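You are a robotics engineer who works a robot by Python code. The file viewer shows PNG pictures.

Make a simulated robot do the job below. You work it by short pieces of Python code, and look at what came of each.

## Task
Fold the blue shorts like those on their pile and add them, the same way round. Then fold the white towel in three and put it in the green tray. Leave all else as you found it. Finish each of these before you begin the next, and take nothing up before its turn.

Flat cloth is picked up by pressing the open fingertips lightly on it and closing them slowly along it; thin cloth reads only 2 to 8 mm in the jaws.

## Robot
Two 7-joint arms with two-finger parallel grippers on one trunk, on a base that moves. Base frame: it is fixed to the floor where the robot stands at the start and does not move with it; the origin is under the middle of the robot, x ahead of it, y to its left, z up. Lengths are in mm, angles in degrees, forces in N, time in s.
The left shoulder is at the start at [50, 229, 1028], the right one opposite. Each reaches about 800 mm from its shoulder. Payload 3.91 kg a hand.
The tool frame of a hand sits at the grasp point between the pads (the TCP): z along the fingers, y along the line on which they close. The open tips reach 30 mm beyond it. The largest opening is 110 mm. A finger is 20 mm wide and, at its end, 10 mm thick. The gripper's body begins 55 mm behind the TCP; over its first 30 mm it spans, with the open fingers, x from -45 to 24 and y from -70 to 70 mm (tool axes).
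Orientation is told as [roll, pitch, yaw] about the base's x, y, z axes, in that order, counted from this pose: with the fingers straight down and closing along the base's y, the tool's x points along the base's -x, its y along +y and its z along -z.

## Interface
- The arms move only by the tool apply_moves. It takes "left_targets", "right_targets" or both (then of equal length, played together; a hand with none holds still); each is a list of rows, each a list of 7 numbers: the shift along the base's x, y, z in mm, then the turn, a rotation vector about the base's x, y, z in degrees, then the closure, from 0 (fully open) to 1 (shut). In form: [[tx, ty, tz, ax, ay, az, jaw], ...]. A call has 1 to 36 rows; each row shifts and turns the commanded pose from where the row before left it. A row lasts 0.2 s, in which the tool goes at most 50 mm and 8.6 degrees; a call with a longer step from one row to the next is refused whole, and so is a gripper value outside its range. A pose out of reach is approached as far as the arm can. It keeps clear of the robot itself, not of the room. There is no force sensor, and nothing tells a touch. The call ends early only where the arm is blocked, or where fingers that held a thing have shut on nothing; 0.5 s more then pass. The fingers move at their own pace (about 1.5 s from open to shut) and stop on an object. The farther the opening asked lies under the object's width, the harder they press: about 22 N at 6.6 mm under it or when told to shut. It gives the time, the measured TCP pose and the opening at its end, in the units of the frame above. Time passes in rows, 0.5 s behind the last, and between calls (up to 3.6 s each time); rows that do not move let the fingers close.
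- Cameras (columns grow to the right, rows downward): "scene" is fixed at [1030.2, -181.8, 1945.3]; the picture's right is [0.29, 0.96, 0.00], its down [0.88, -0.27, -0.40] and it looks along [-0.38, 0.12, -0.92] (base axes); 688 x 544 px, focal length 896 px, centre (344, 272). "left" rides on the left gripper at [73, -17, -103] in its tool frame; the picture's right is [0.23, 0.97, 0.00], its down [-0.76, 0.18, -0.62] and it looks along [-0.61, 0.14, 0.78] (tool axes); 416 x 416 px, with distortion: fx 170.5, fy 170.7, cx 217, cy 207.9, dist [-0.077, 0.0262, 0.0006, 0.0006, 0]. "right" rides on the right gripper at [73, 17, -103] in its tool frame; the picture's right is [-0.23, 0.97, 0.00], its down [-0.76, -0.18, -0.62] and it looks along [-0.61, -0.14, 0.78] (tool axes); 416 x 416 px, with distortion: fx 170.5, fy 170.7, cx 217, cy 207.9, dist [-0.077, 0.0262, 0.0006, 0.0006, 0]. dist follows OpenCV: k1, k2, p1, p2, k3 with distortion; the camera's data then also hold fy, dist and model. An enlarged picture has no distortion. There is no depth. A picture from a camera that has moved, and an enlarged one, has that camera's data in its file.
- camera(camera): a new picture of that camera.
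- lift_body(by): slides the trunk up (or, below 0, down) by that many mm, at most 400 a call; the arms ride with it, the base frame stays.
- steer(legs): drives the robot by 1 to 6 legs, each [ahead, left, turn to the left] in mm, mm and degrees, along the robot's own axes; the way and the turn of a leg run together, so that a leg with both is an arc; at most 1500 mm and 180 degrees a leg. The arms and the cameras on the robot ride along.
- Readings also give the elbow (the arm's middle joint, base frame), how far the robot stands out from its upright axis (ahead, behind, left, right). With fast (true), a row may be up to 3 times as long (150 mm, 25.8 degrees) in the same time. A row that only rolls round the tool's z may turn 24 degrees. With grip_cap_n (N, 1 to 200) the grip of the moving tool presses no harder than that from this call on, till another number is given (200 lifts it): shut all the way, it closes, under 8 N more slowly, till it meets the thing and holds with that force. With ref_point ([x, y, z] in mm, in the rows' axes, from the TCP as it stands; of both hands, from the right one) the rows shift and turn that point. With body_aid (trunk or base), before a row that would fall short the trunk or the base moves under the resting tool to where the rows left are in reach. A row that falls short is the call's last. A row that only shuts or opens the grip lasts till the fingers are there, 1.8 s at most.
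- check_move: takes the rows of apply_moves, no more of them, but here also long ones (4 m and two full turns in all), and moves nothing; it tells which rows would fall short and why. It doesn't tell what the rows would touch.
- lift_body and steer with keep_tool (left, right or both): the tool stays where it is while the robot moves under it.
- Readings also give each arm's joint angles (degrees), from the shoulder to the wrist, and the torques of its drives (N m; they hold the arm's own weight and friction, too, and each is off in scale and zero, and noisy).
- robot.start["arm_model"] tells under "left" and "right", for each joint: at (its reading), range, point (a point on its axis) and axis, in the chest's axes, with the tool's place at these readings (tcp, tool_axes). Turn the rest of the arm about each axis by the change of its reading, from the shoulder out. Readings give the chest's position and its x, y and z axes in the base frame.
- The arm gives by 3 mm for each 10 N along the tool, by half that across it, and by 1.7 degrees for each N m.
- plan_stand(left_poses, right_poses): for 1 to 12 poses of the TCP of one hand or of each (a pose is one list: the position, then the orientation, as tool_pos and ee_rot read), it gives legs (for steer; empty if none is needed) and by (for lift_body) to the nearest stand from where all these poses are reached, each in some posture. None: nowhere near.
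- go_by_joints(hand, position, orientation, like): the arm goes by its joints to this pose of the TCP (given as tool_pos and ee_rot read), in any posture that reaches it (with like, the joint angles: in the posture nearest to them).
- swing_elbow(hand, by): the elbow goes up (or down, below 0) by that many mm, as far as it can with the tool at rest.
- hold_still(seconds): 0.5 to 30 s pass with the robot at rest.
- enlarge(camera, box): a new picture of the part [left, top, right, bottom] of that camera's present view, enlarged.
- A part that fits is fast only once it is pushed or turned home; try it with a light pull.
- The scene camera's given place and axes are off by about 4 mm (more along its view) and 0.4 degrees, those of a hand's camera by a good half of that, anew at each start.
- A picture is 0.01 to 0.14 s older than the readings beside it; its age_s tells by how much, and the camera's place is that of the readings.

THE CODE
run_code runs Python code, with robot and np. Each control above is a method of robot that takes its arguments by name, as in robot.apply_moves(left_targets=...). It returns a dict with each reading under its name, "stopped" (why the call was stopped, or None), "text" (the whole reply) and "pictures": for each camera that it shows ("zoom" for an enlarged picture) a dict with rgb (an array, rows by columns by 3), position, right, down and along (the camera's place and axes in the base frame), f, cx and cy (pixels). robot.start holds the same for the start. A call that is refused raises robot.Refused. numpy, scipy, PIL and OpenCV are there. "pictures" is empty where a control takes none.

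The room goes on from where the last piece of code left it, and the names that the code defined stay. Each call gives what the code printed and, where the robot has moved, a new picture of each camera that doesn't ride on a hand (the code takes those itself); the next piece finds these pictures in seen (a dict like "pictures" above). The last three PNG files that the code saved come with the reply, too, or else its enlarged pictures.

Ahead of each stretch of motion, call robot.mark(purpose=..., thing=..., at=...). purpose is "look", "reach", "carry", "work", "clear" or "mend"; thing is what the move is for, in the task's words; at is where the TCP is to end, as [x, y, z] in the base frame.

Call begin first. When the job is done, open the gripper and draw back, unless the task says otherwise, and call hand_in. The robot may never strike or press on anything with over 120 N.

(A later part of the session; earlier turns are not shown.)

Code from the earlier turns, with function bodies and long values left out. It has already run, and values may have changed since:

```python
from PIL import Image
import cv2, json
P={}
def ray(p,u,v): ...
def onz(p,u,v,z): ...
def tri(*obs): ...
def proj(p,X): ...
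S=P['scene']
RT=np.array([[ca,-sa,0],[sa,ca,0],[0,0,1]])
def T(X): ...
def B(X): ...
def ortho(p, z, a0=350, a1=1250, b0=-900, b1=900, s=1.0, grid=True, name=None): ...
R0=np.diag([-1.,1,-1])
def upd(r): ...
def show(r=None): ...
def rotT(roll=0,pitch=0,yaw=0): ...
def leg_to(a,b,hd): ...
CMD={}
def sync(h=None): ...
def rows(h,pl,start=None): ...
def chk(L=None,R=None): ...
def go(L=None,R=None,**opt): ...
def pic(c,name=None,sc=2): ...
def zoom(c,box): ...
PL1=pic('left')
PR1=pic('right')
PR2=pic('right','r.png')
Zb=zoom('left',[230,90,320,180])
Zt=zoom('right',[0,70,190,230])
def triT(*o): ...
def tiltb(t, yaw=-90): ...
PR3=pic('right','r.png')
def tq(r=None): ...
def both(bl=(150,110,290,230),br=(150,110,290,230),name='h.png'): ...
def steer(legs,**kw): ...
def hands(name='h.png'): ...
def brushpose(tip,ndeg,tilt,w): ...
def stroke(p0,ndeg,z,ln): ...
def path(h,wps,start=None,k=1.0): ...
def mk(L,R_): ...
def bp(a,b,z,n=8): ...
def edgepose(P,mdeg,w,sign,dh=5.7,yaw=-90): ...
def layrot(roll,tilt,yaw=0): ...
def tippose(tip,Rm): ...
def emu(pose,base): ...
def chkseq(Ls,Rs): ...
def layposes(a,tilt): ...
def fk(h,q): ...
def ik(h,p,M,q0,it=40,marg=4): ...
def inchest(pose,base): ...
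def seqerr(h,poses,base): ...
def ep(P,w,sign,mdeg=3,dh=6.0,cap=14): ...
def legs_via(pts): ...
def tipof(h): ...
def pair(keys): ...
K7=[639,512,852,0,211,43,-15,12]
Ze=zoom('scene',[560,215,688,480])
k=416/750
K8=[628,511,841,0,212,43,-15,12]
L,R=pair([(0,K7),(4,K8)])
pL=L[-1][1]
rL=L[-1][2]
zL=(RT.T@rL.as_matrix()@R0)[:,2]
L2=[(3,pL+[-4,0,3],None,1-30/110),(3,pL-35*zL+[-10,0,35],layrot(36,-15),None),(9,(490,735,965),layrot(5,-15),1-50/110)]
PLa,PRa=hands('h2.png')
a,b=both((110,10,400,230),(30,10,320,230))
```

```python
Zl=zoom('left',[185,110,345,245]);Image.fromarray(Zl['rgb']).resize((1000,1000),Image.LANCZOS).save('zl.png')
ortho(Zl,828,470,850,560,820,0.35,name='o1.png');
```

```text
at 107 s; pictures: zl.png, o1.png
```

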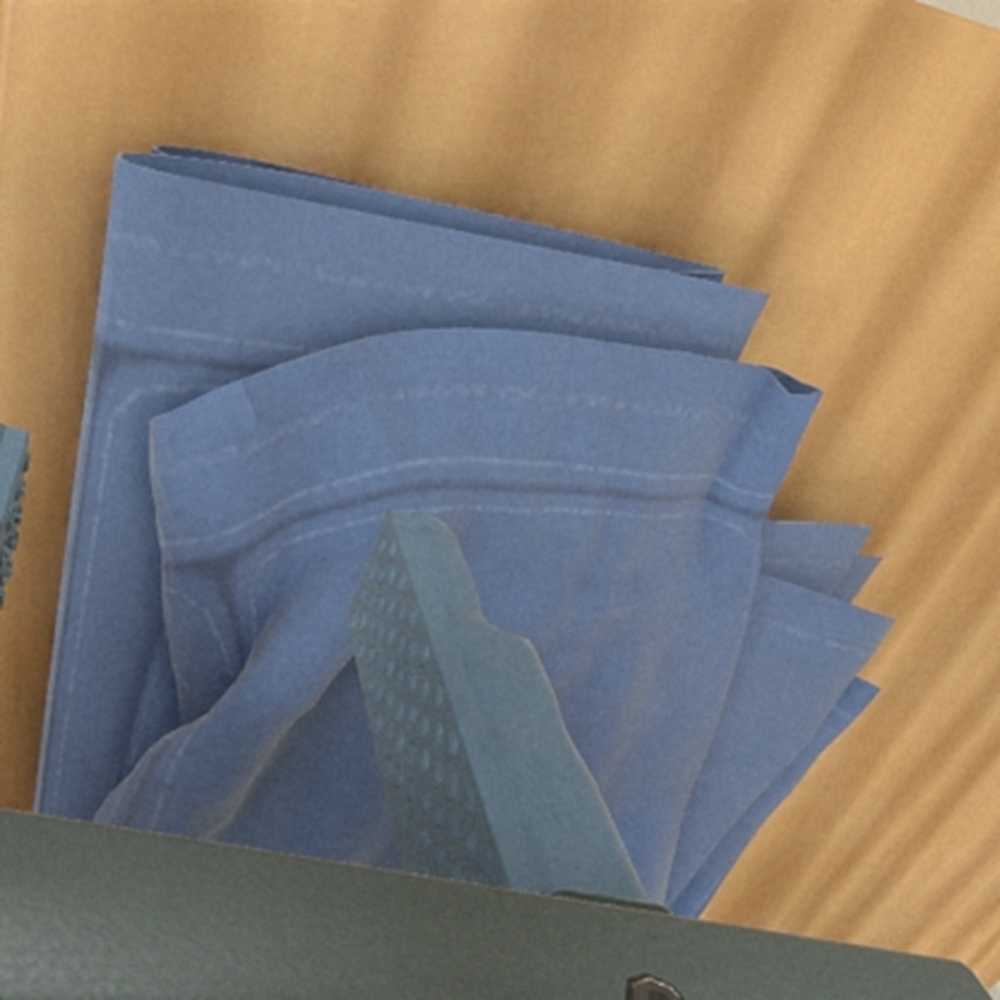

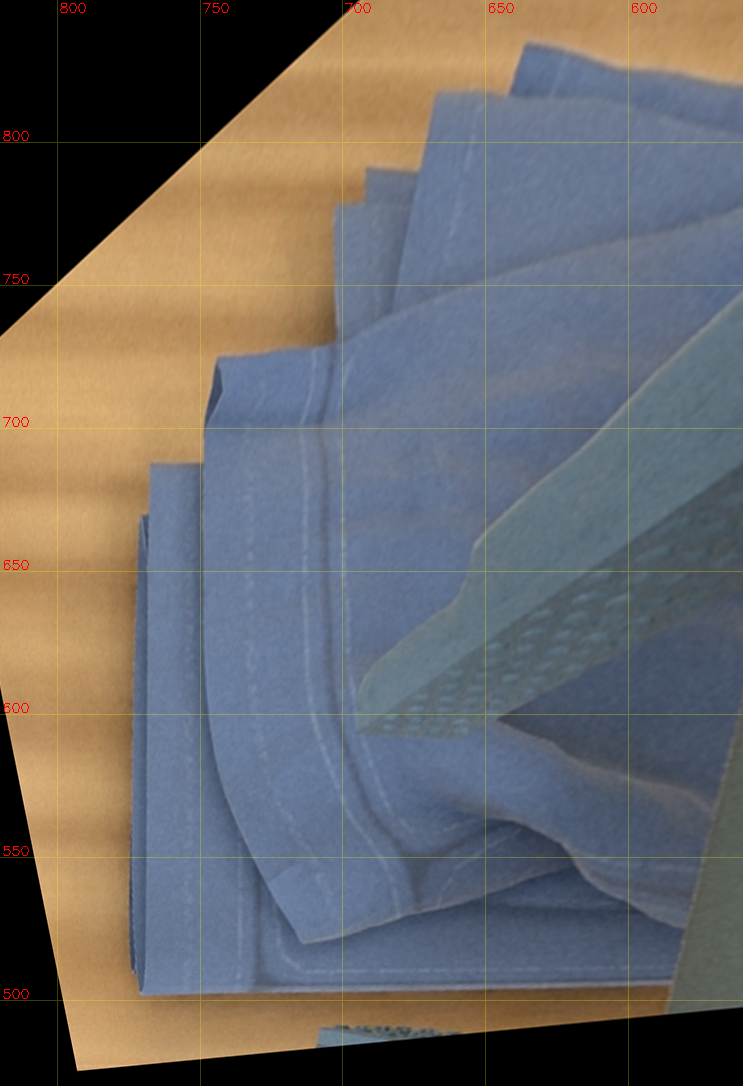

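```python
s=416/1000
print('pile waist near corner, two left views: use earlier ray');
for z in (810,815,820,825): print(z,T(onz(Zl,119*s,155*s,z)).round(1),T(onz(Zl,768*s,293*s,z)).round(1),T(onz(Zl,152*s,418*s,z)).round(1))
print(triT((Zl,768*s,293*s),(Zb,344,191)),triT((Zl,768*s,293*s),(PL1,381,211)),triT((Zl,722*s,270*s),(Zb,303,197)))
print(triT((Zl,866*s,525*s),(Zb,111,337)),triT((Zl,880*s,557*s),(Zb,75,356)))
```

```text
pile waist near corner, two left views: use earlier ray
810 [507.  768.6 810. ] [706.  765.2 810. ] [526.2 708.2 810. ]
815 [505.8 769.2 815. ] [700.9 765.8 815. ] [524.6 709.9 815. ]
820 [504.6 769.8 820. ] [695.8 766.5 820. ] [523.  711.7 820. ]
825 [503.4 770.4 825. ] [690.7 767.2 825. ] [521.4 713.5 825. ]
(array([697.4, 768.4, 822.1]), [3.2, 3.2]) (array([691. , 767.6, 826.7]), [1.5, 1.5]) (array([714.3, 769.1, 786.9]), [5.9, 5.9])
(array([794.6, 700.7, 818.3]), [4.2, 4.2]) (array([812.7, 687.8, 816.5]), [3.5, 3.5])
at 107 s; pictures: none, as the robot has not moved
```

```python
rL=layrot(0,0)
L=[(5,(532,704,895),rL,1.0),(3,(537,700,858),rL,1.0)]
robot.mark(purpose='mend',thing='blue shorts',at=B([537,700,858]).tolist())
chk(L);go(L);tq()
a,b=both((130,70,330,240),(30,0,320,230))
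```

```text
left_targets 8 max step 20.4 3.2
every row is in reach
t 108.8 stopped: None
left T [535.8 700.7 867.6] rpyT [  0.1   0.4 -89.9] w 0.0 q [80.0, 23.7, -109.3, 89.8, 79.8, -67.1, -59.7] elb [ 289.  821. 1177.]
right T [738.4 491.  864.2] rpyT [-11.6  43.  -89.7] w 7.3 q [65.4, 57.3, -100.6, 92.3, -60.8, 26.2, -50.2] elb [ 717.  116. 1155.]
base T [248.6 343.7] hd 39.4 chest [ 243.  346. 1235.] out [520.0, 300.0, 400.0, 540.0]
left tq [5.92, -1.16, -0.08, -1.45, -0.59, 1.77, 0.14] cmd [537. 700. 858.]
right tq [9.83, 3.21, 5.16, 2.13, 0.36, 0.13, -0.1] cmd [740.2 491.  862.5]
at 109 s; pictures: scene, h.png
```

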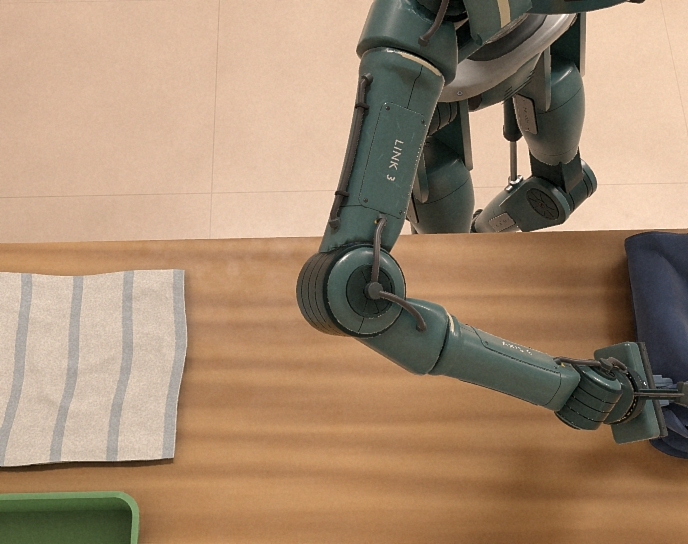

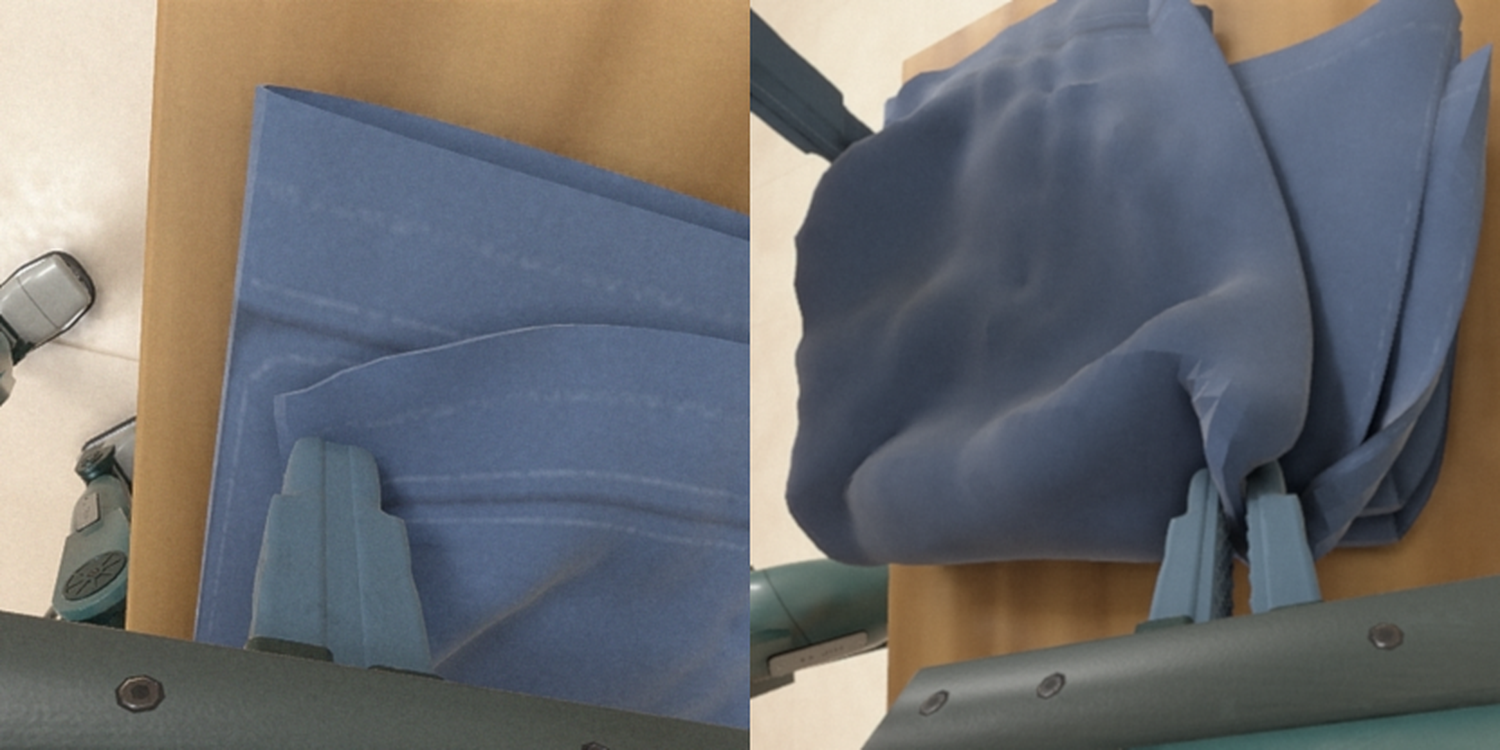

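```python
L=[(1,(536,700,866.3),rL,1.0),(6,(523,750,866.0),rL,1.0)]
robot.mark(purpose='mend',thing='blue shorts',at=B([523,750,866]).tolist())
go(L);tq()
a,b=both((130,70,330,240),(30,0,320,230))
```

```text
t 110.6 stopped: None
left T [522.8 748.9 866.1] rpyT [  0.1   0.1 -90. ] w 0.0 q [79.9, 29.5, -108.6, 88.3, 81.1, -66.3, -67.4] elb [ 263.  835. 1179.]
right T [739.6 491.6 863.2] rpyT [-11.8  42.9 -89.8] w 7.3 q [65.6, 57.4, -100.6, 92.4, -60.8, 26.3, -50.1] elb [ 717.  116. 1155.]
base T [248.9 343.6] hd 39.4 chest [ 245.  348. 1234.] out [530.0, 300.0, 430.0, 540.0]
left tq [13.54, 1.81, 3.12, -0.95, -0.41, -0.14, 0.01] cmd [523. 750. 866.]
right tq [10.56, 4.26, 4.45, 2.15, 0.2, 0.02, -0.14] cmd [740.2 491.  862.5]
at 111 s; pictures: scene, h.png
```

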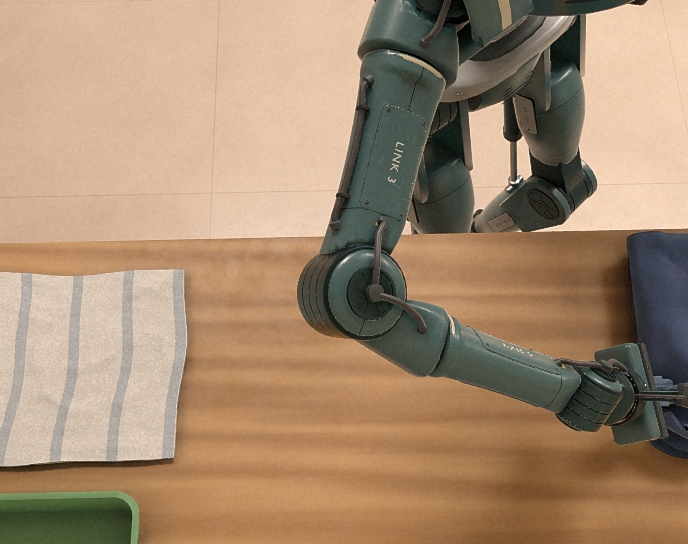

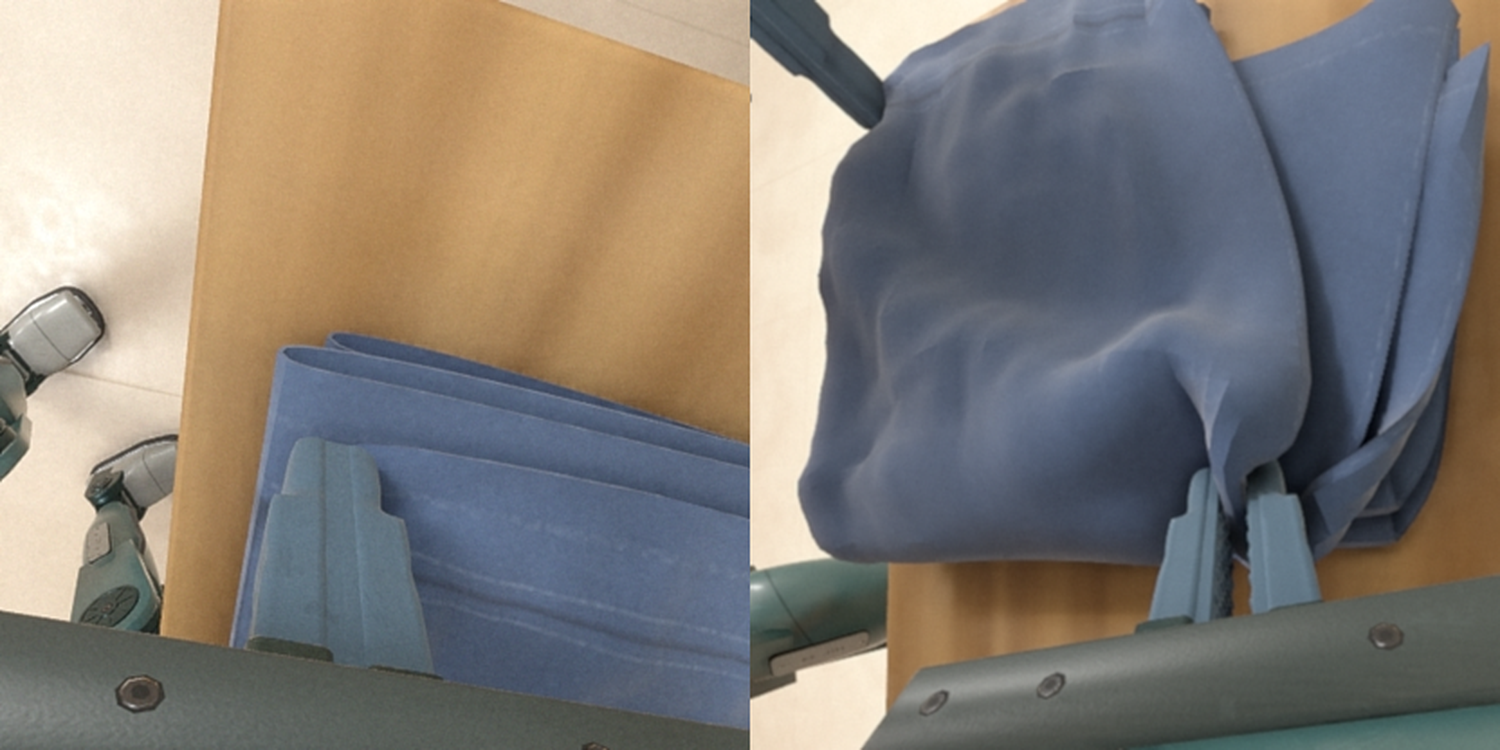

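```python
pR,rR=CMD['right'];zR=(RT.T@rR.as_matrix()@R0)[:,2]
robot.mark(purpose='clear',thing='blue shorts',at=B([740,545,1010]).tolist())
R=[(4,pR+[14,0,7],layrot(43,5),1-40/110),(3,pR+[16,0,7]-35*zR+[0,0,25],layrot(38,3),None),(6,(745,560,1020),layrot(8,5),1-90/110)]
L=[(5,None,None,1.0),(2,(521,748,900),None,1.0),(6,(500,680,1030),layrot(8,-18),1-90/110)]
chk(L,R);go(L,R)
PLa,PRa=hands('h2.png')
a,b=both((150,60,360,240),(60,40,290,230))
Ze=zoom('scene',[600,215,688,480]);Image.fromarray(Ze['rgb']).resize((1376,1088),Image.LANCZOS).save('ze.png')
```

```text
left_targets 13 max step 29.5 3.3
right_targets 13 max step 28.1 5.0
every row is in reach
t 114.2 stopped: None
left T [ 499.7  680.9 1029.2] rpyT [ 17.9   7.9 -89.9] w 89.9 q [97.3, 38.2, -103.1, 124.3, 70.9, -73.4, -40.8] elb [ 222.  854. 1262.]
right T [ 745.1  560.9 1020.3] rpyT [ -4.8   8.  -89.7] w 89.6 q [102.7, 34.6, -113.8, 87.1, -72.8, 66.6, -4.1] elb [ 733.  245. 1285.]
base T [248.9 343.6] hd 39.4 chest [ 245.  348. 1234.] out [600.0, 300.0, 470.0, 460.0]
at 114 s; pictures: scene, h2.png, h.png, ze.png
```

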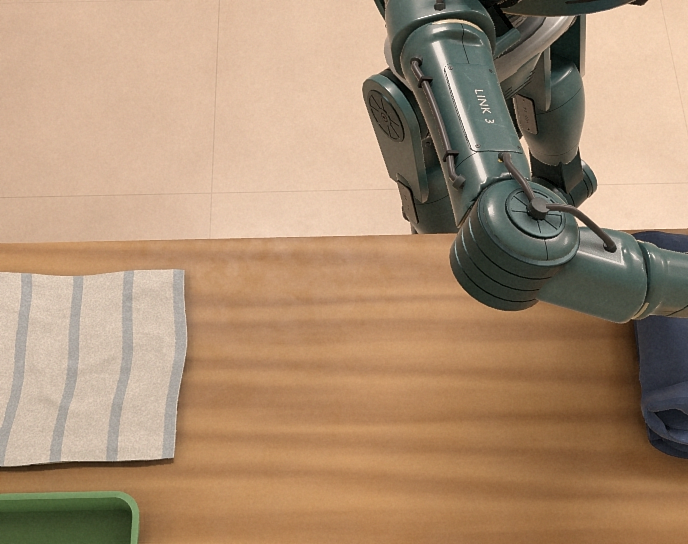

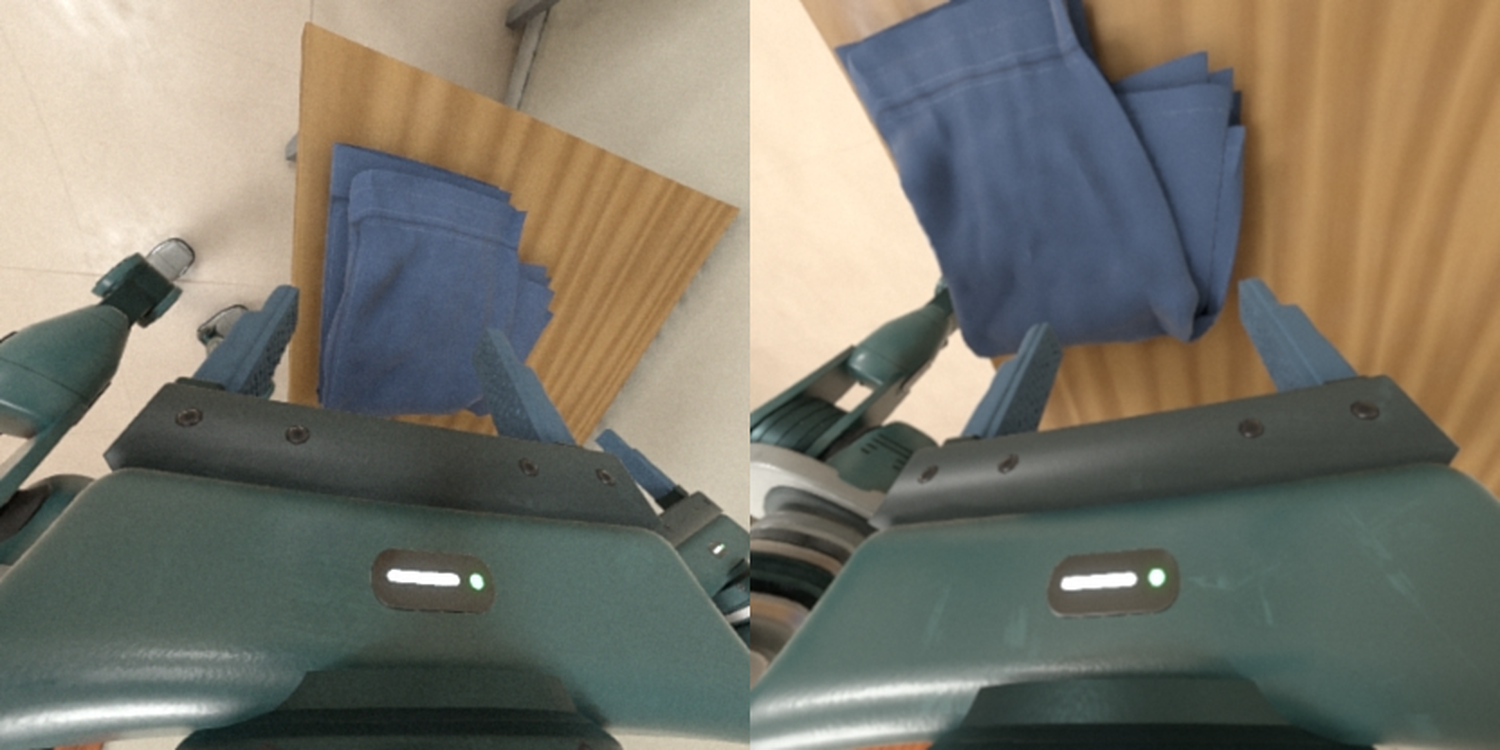

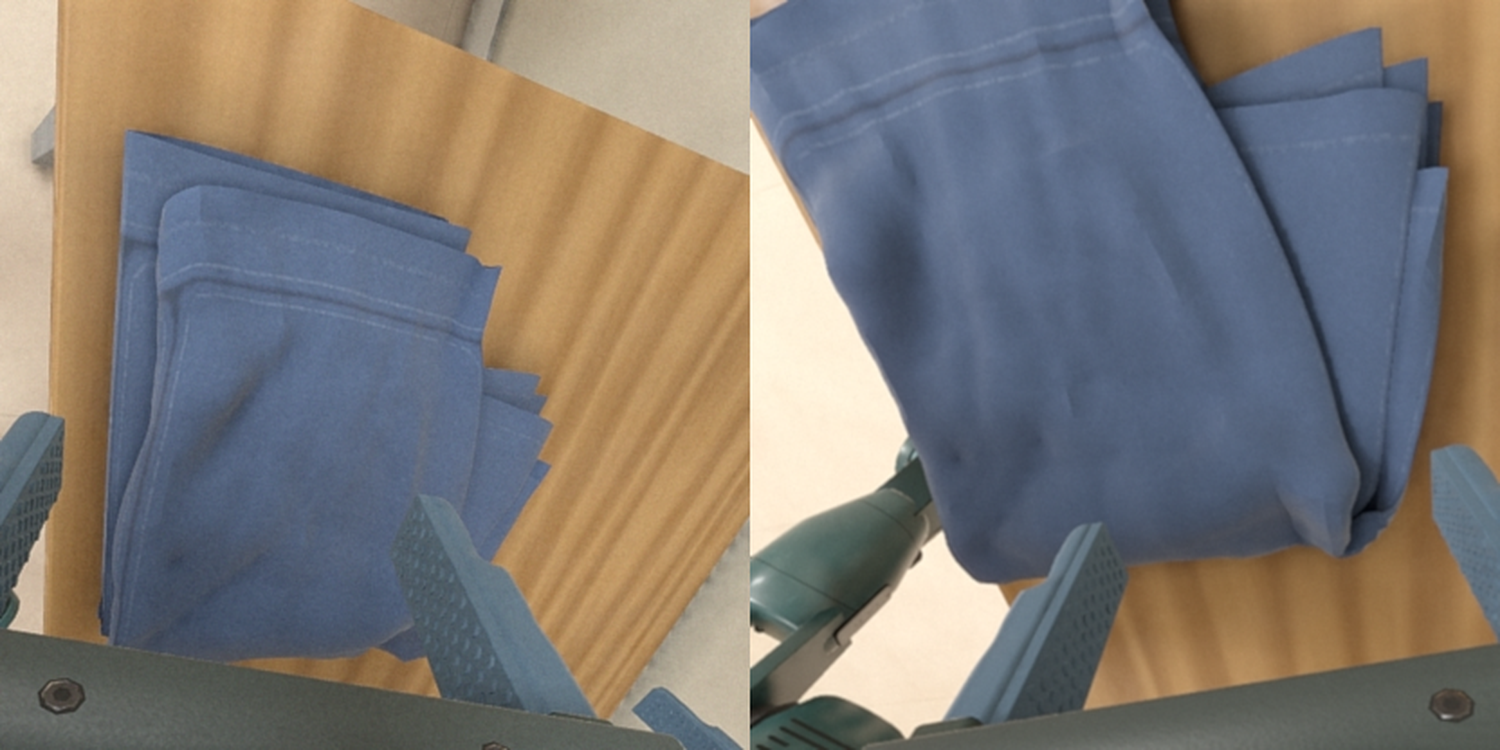

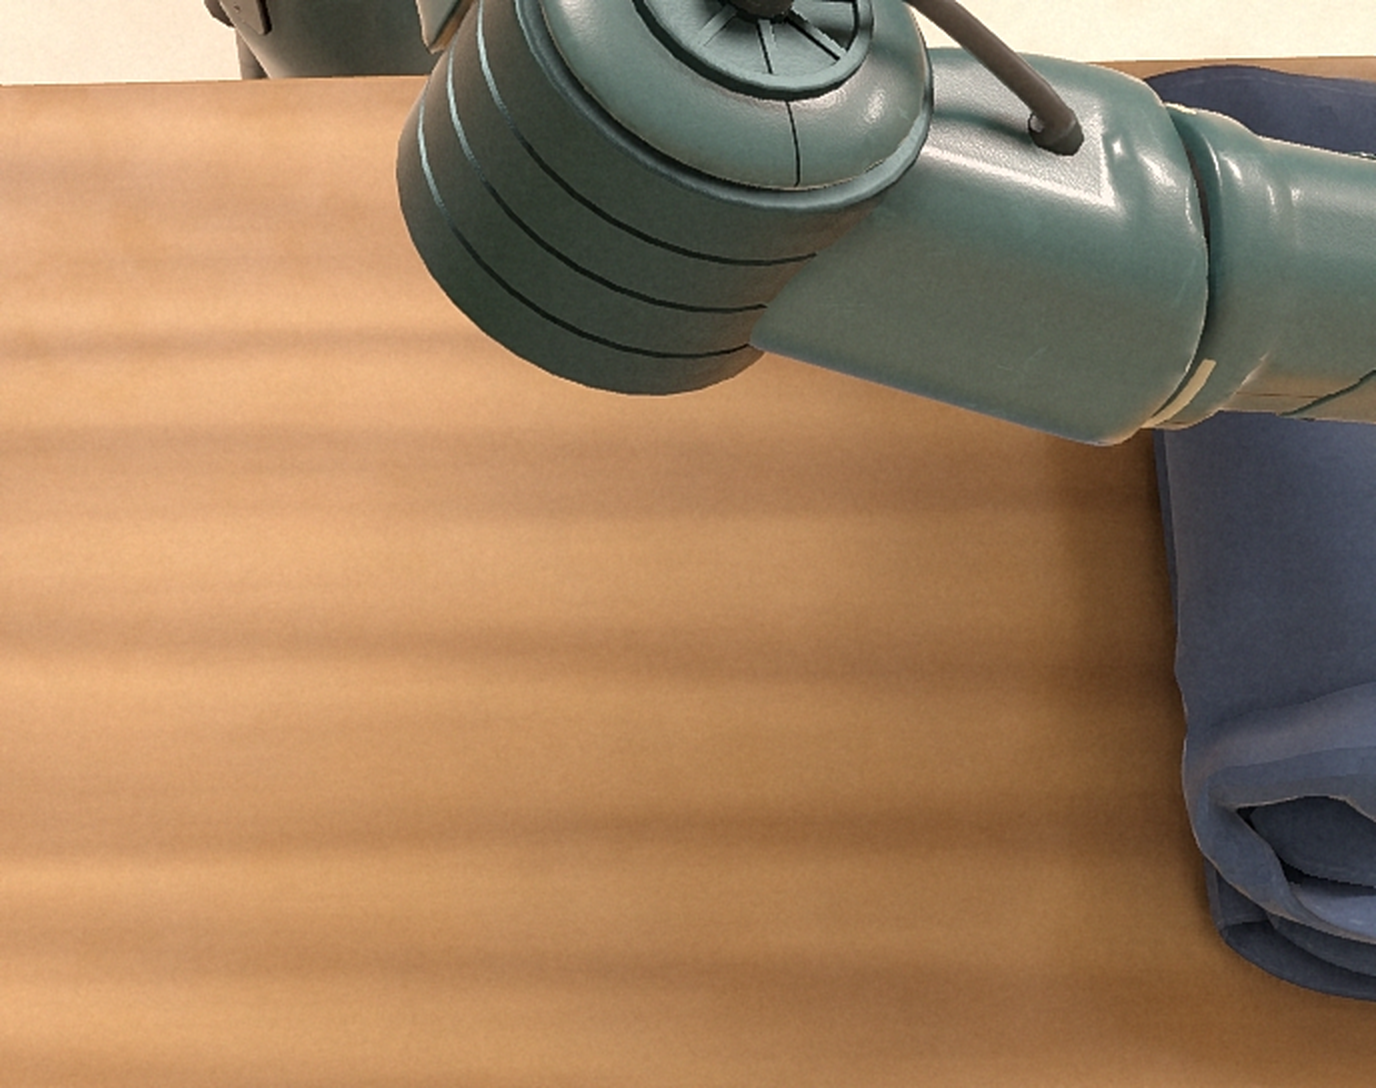

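```python
Zl=zoom('left',[160,60,330,240]);Zr=zoom('right',[30,0,290,215])
i1=ortho(Zl,840,470,850,470,820,0.5);i2=ortho(Zr,840,470,850,470,820,0.5)
Image.fromarray(np.hstack([i1,i2])).save('o1.png')
Zq=zoom('right',[200,140,280,205]);Image.fromarray(Zq['rgb']).resize((832,832),Image.LANCZOS).save('zq.png')
Zs=zoom('scene',[625,385,688,465]);Image.fromarray(Zs['rgb']).resize((1032,816),Image.LANCZOS).save('zs.png')
```

```text
at 114 s; pictures: o1.png, zq.png, zs.png
```

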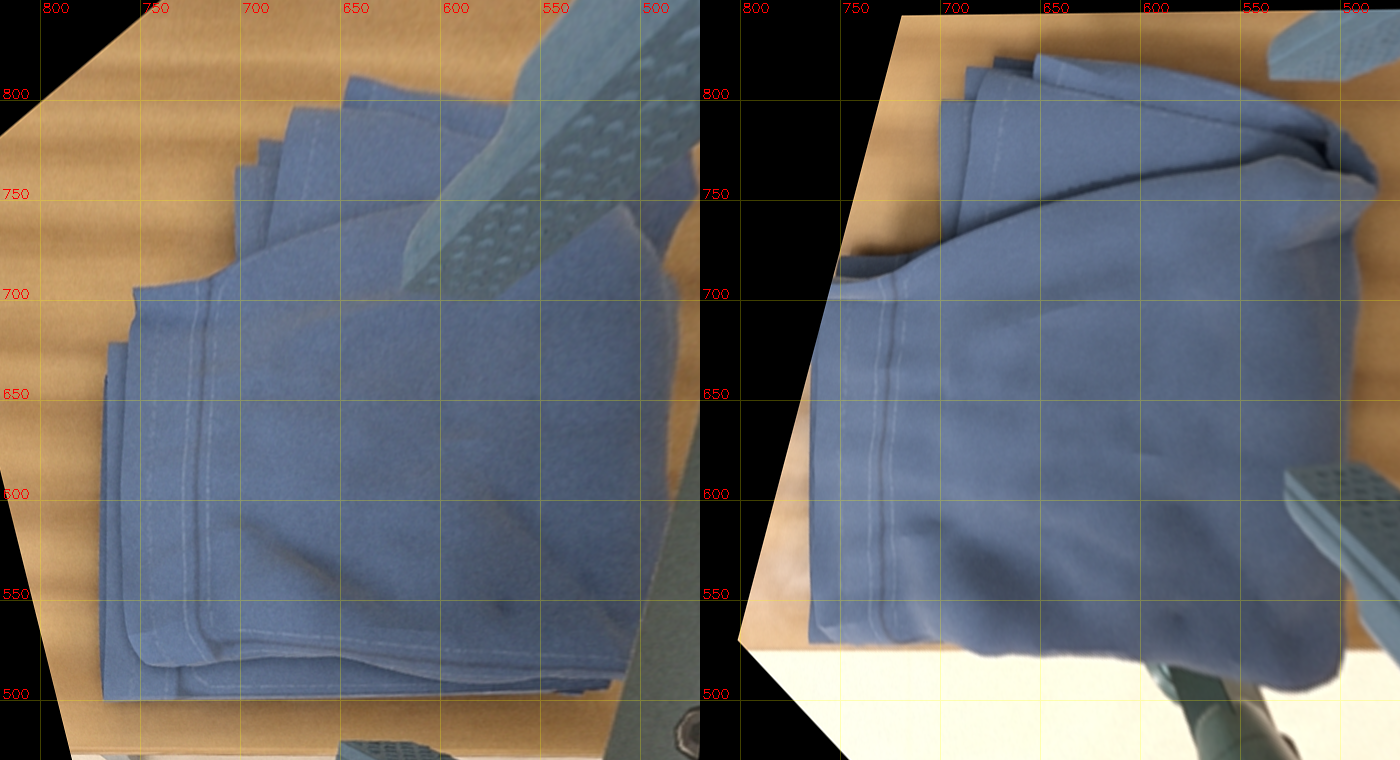

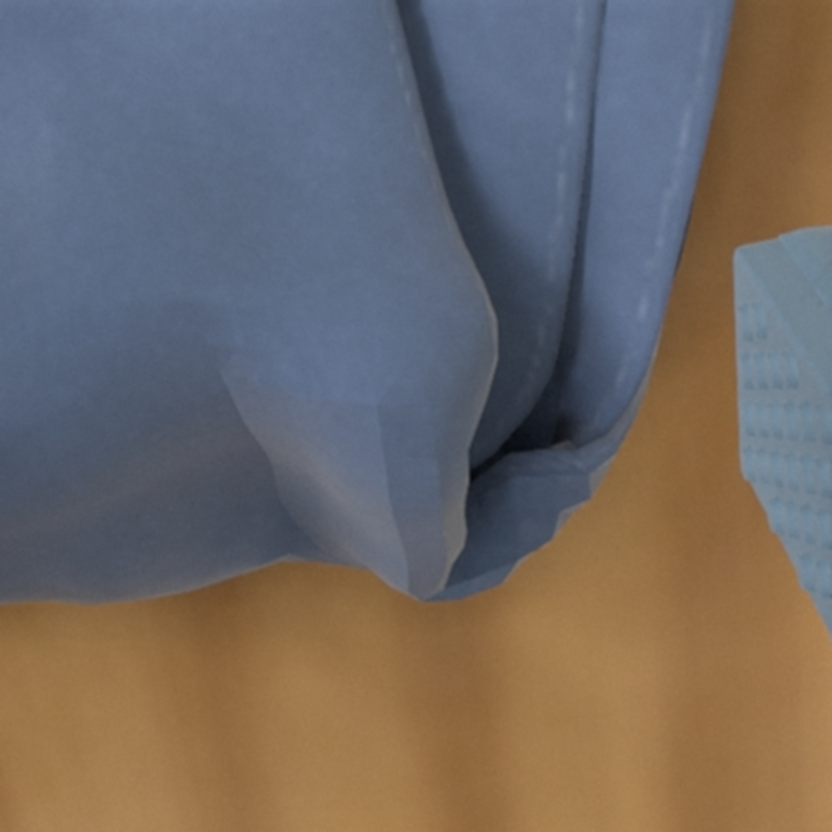

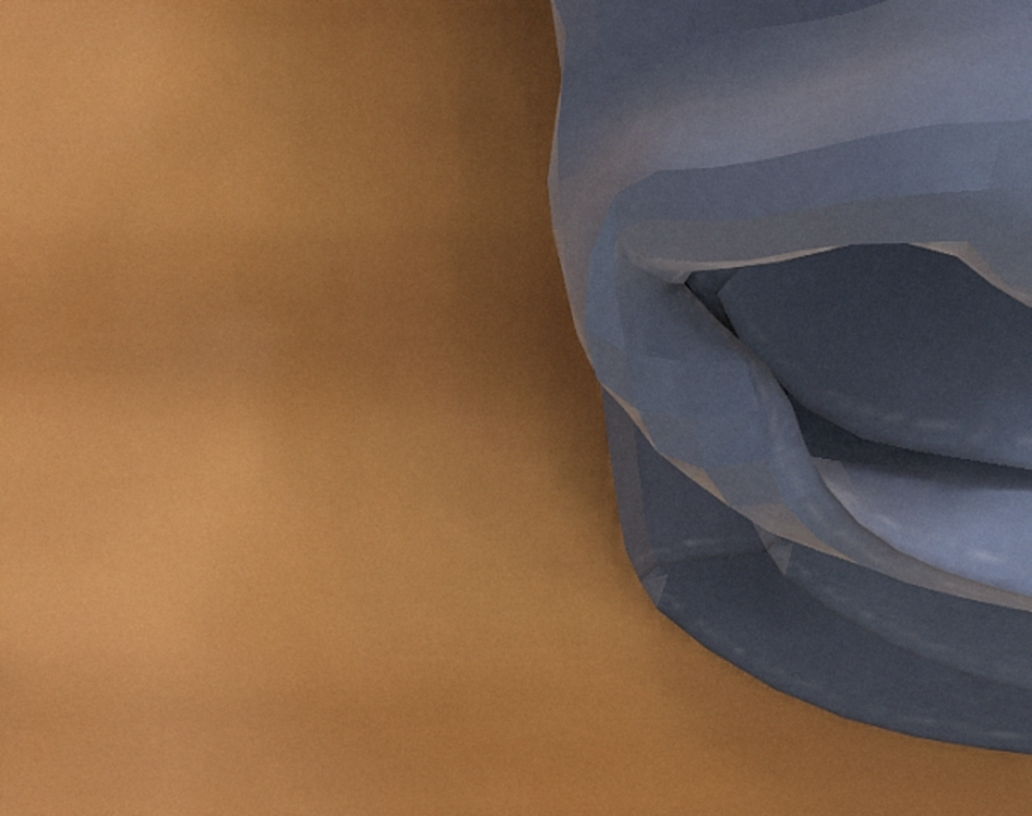

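```python
print(triT((Zs,965/1.5,243/1.5),(Zq,497/2,335/2)))
print(triT((Zs,625/1.5,245/1.5),(Zq,432/2,598/2)))
print(triT((Zs,810/1.5,456/1.5),(Zq,556/2,443/2)))
# height of the top surface by matching the two hand views
def hs(i1p,i2p,a,b,half=22):
    best=[]
    for z in range(825,885,3):
        x=ortho(i1p,z,a-half,a+half,b-half,b+half,1.0,grid=False).astype(float).mean(2)
        y=ortho(i2p,z,a-half,a+half,b-half,b+half,1.0,grid=False).astype(float).mean(2)
        x=cv2.GaussianBlur(x,(0,0),1.2);y=cv2.GaussianBlur(y,(0,0),1.2)
        x-=cv2.GaussianBlur(x,(0,0),7);y-=cv2.GaussianBlur(y,(0,0),7)
        best.append(((x*y).sum()/np.sqrt((x*x).sum()*(y*y).sum()+1e-9),z))
    return max(best)
for a_ in (560,620,680): print([(b_,hs(Zl,Zr,a_,b_)[1],round(hs(Zl,Zr,a_,b_)[0],2)) for b_ in (720,670,620,570,530)])
```

```text
(array([767.6, 531.6, 859.1]), [5.0, 5.0])
(array([758.6, 489.4, 855.7]), [2.6, 2.6])
(array([782.7, 510.5, 846.6]), [3.0, 3.0])
[(720, 852, np.float64(0.35)), (670, 846, np.float64(0.62)), (620, 849, np.float64(0.69)), (570, 855, np.float64(0.27)), (530, 825, np.float64(0.27))]
[(720, 861, np.float64(0.44)), (670, 846, np.float64(0.59)), (620, 846, np.float64(0.37)), (570, 849, np.float64(0.33)), (530, 855, np.float64(0.14))]
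[(720, 855, np.float64(0.36)), (670, 882, np.float64(0.31)), (620, 864, np.float64(0.28)), (570, 837, np.float64(0.22)), (530, 834, np.float64(0.43))]
at 114 s; pictures: none, as the robot has not moved
```

```python
rR=layrot(0,0)
R=[(4,(706,524,915),rR,None),(3,(706,522,875),rR,None),(1,None,None,None),(2,(706,524,915),rR,None),(4,(700,545,1000),layrot(0,0,15),None)]
chk(None,R)
robot.mark(purpose='work',thing='blue shorts',at=B([706,522,875]).tolist())
go(None,R)
PLa,PRa=hands('h2.png')
Zl=zoom('left',[160,60,330,240]);Zr=zoom('right',[60,0,320,215])
i1=ortho(Zl,840,470,850,470,820,0.5);i2=ortho(Zr,840,470,850,470,820,0.5)
Image.fromarray(np.hstack([i1,i2])).save('o1.png')
Zs=zoom('scene',[625,385,688,465]);Image.fromarray(Zs['rgb']).resize((1032,816),Image.LANCZOS).save('zs.png')
```

```text
right_targets 14 max step 34.4 3.8
every row is in reach
t 117.6 stopped: None
left T [ 499.8  680.9 1029.4] rpyT [ 18.    8.  -89.9] w 89.9 q [97.3, 38.2, -103.1, 124.3, 70.8, -73.4, -40.7] elb [ 222.  854. 1262.]
right T [ 699.2  545.4 1000.4] rpyT [  0.2   0.2 -74.9] w 89.6 q [104.5, 30.7, -117.7, 96.2, -79.3, 68.8, -5.0] elb [ 729.  265. 1294.]
base T [248.9 343.6] hd 39.4 chest [ 245.  348. 1234.] out [550.0, 300.0, 470.0, 440.0]
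at 118 s; pictures: scene, h2.png, o1.png, zs.png
```

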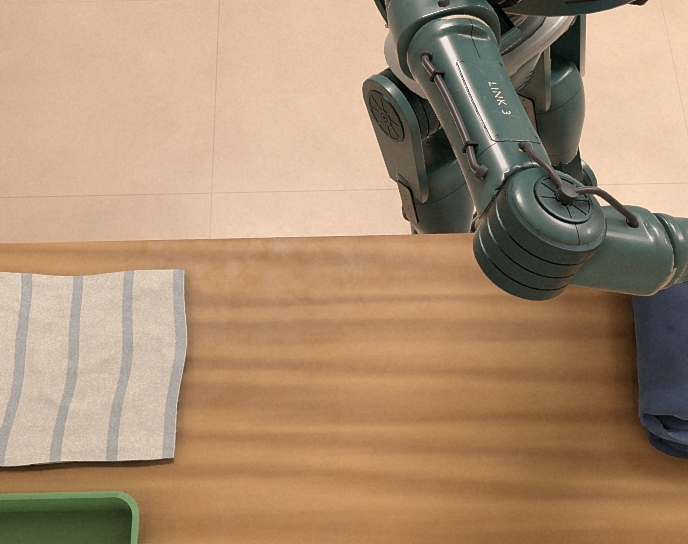

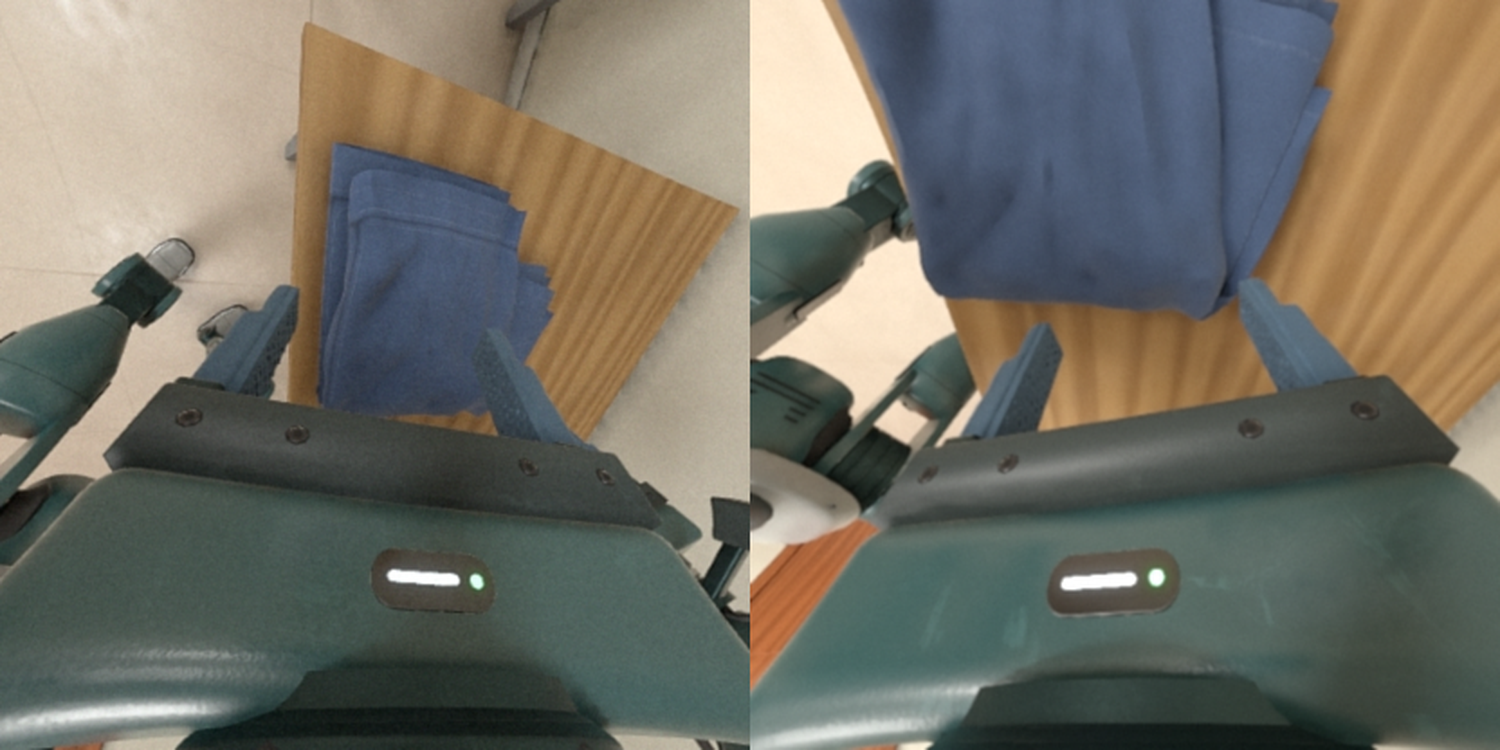

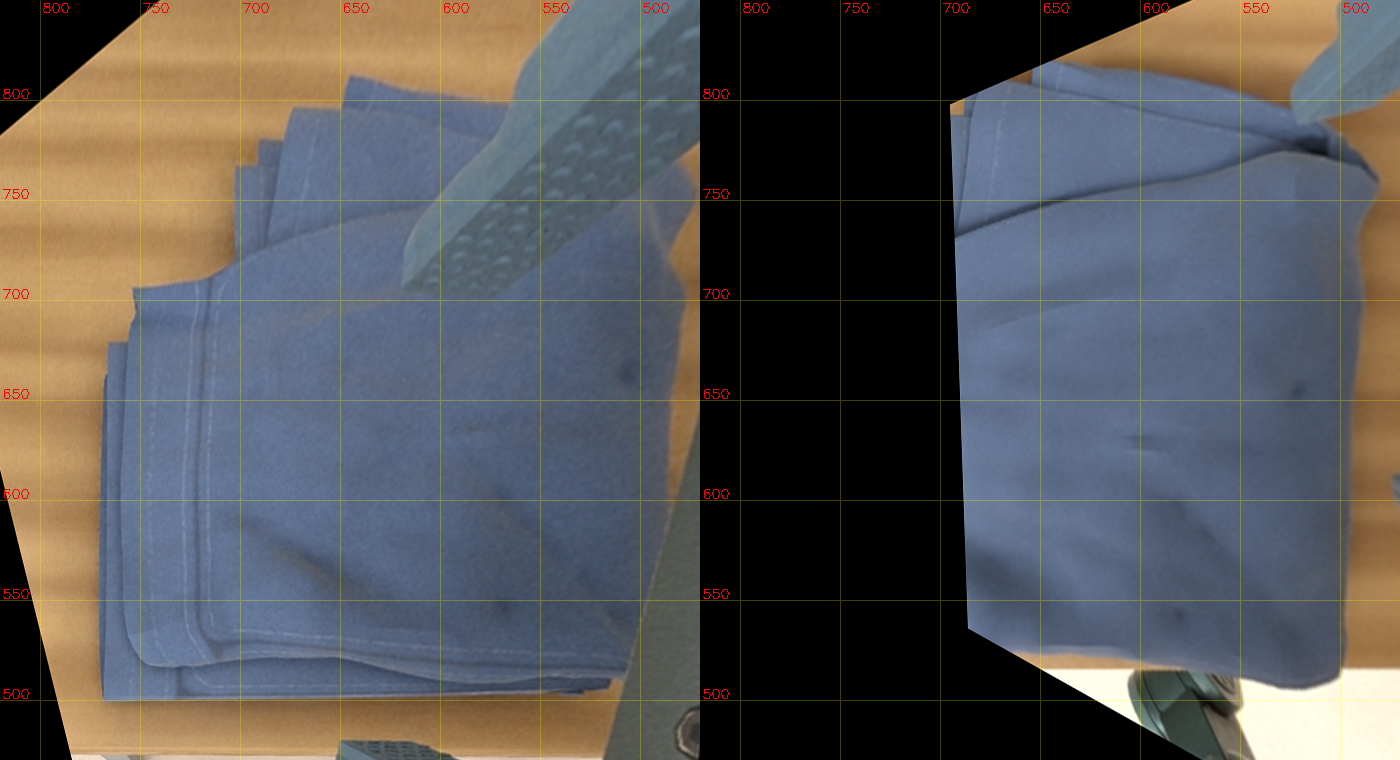

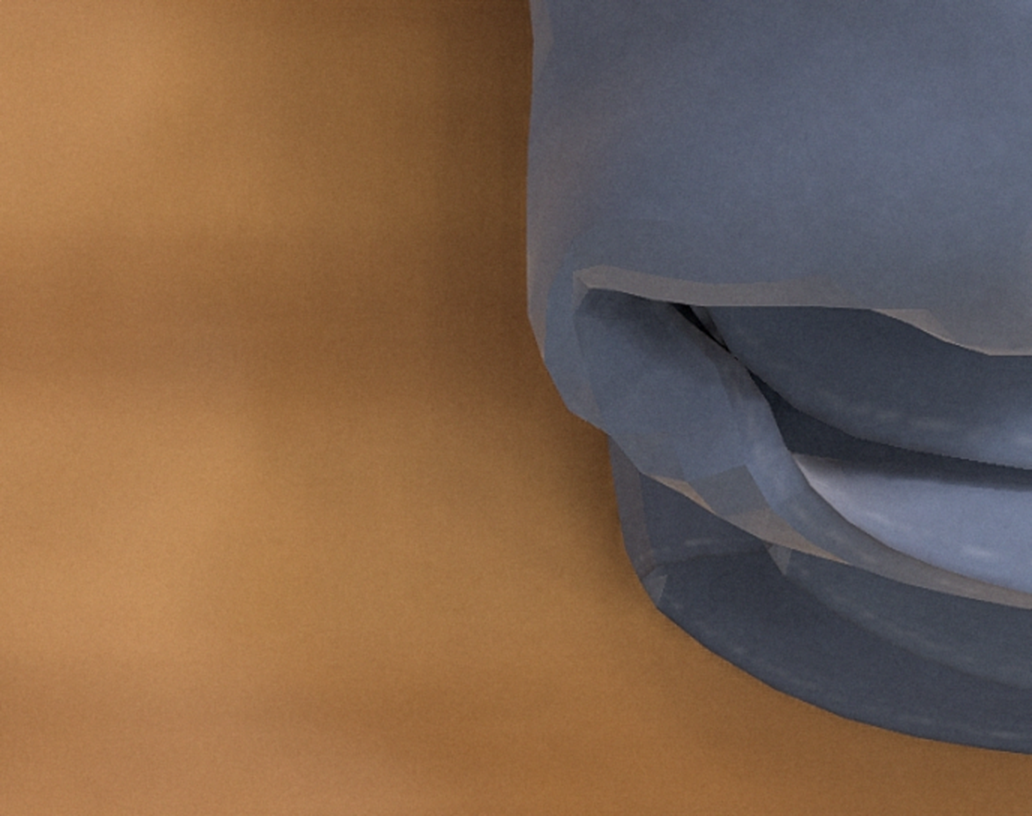

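```python
print('towel NR',T(onz(P['right'],2.5,195,800)).round(),'FR',T(onz(P['right'],60,256.5,800)).round(),T(onz(PR1,36,247,800)).round())
print('towel NL',T(onz(S,184.5,270,800)).round(),'FL',T(onz(S,174,458,800)).round())
for u,v in [(445,312),(718,540),(385,614),(0,452),(200,385),(600,420),(550,585),(150,540)]:
    print('tray rim',T(onz(Zt,u/2,v/2,847)).round(),end=' ')
print()
print('tray foot',[T(onz(Zt,u/2,v/2,796)).round() for u,v in [(20,384),(440,258),(500,272),(700,470)]])
print('wall at right',[T(onz(P['right'],u/2,v/2,0)).round() for u,v in [(0,35),(100,230),(165,340)]],[T(onz(PR3,u/2,v/2,0)).round() for u,v in [(0,550),(165,525)]])
ortho(PR2,847,750,1250,-650,-50,0.7,name='o1.png');ortho(P['right'],800,450,900,-680,-50,0.7,name='o2.png');
Zs=zoom('scene',[0,230,260,544]);ortho(Zs,801,480,920,-420,-50,0.45,name='o3.png');
```

```text
towel NR [ 527. -561.  800.] FR [ 783. -557.  800.] [ 781. -557.  800.]
towel NL [ 535. -106.  800.] FL [ 798. -107.  800.]
tray rim [ 847. -154.  847.] tray rim [1119. -146.  847.] tray rim [1122. -492.  847.] tray rim [ 854. -466.  847.] tray rim [ 849. -312.  847.] tray rim [ 947. -137.  847.] tray rim [1134. -324.  847.] tray rim [ 953. -509.  847.] 
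tray foot [array([ 856., -470.,  796.]), array([ 856., -171.,  796.]), array([ 873., -148.,  796.]), array([1087., -144.,  796.])]
wall at right [array([  120., -1023.,     0.]), array([  487., -1057.,     0.]), array([  856., -1014.,     0.])] [array([-2216., -1067.,     0.]), array([-1118., -1070.,     0.])]
at 118 s; pictures: o1.png, o2.png, o3.png
```

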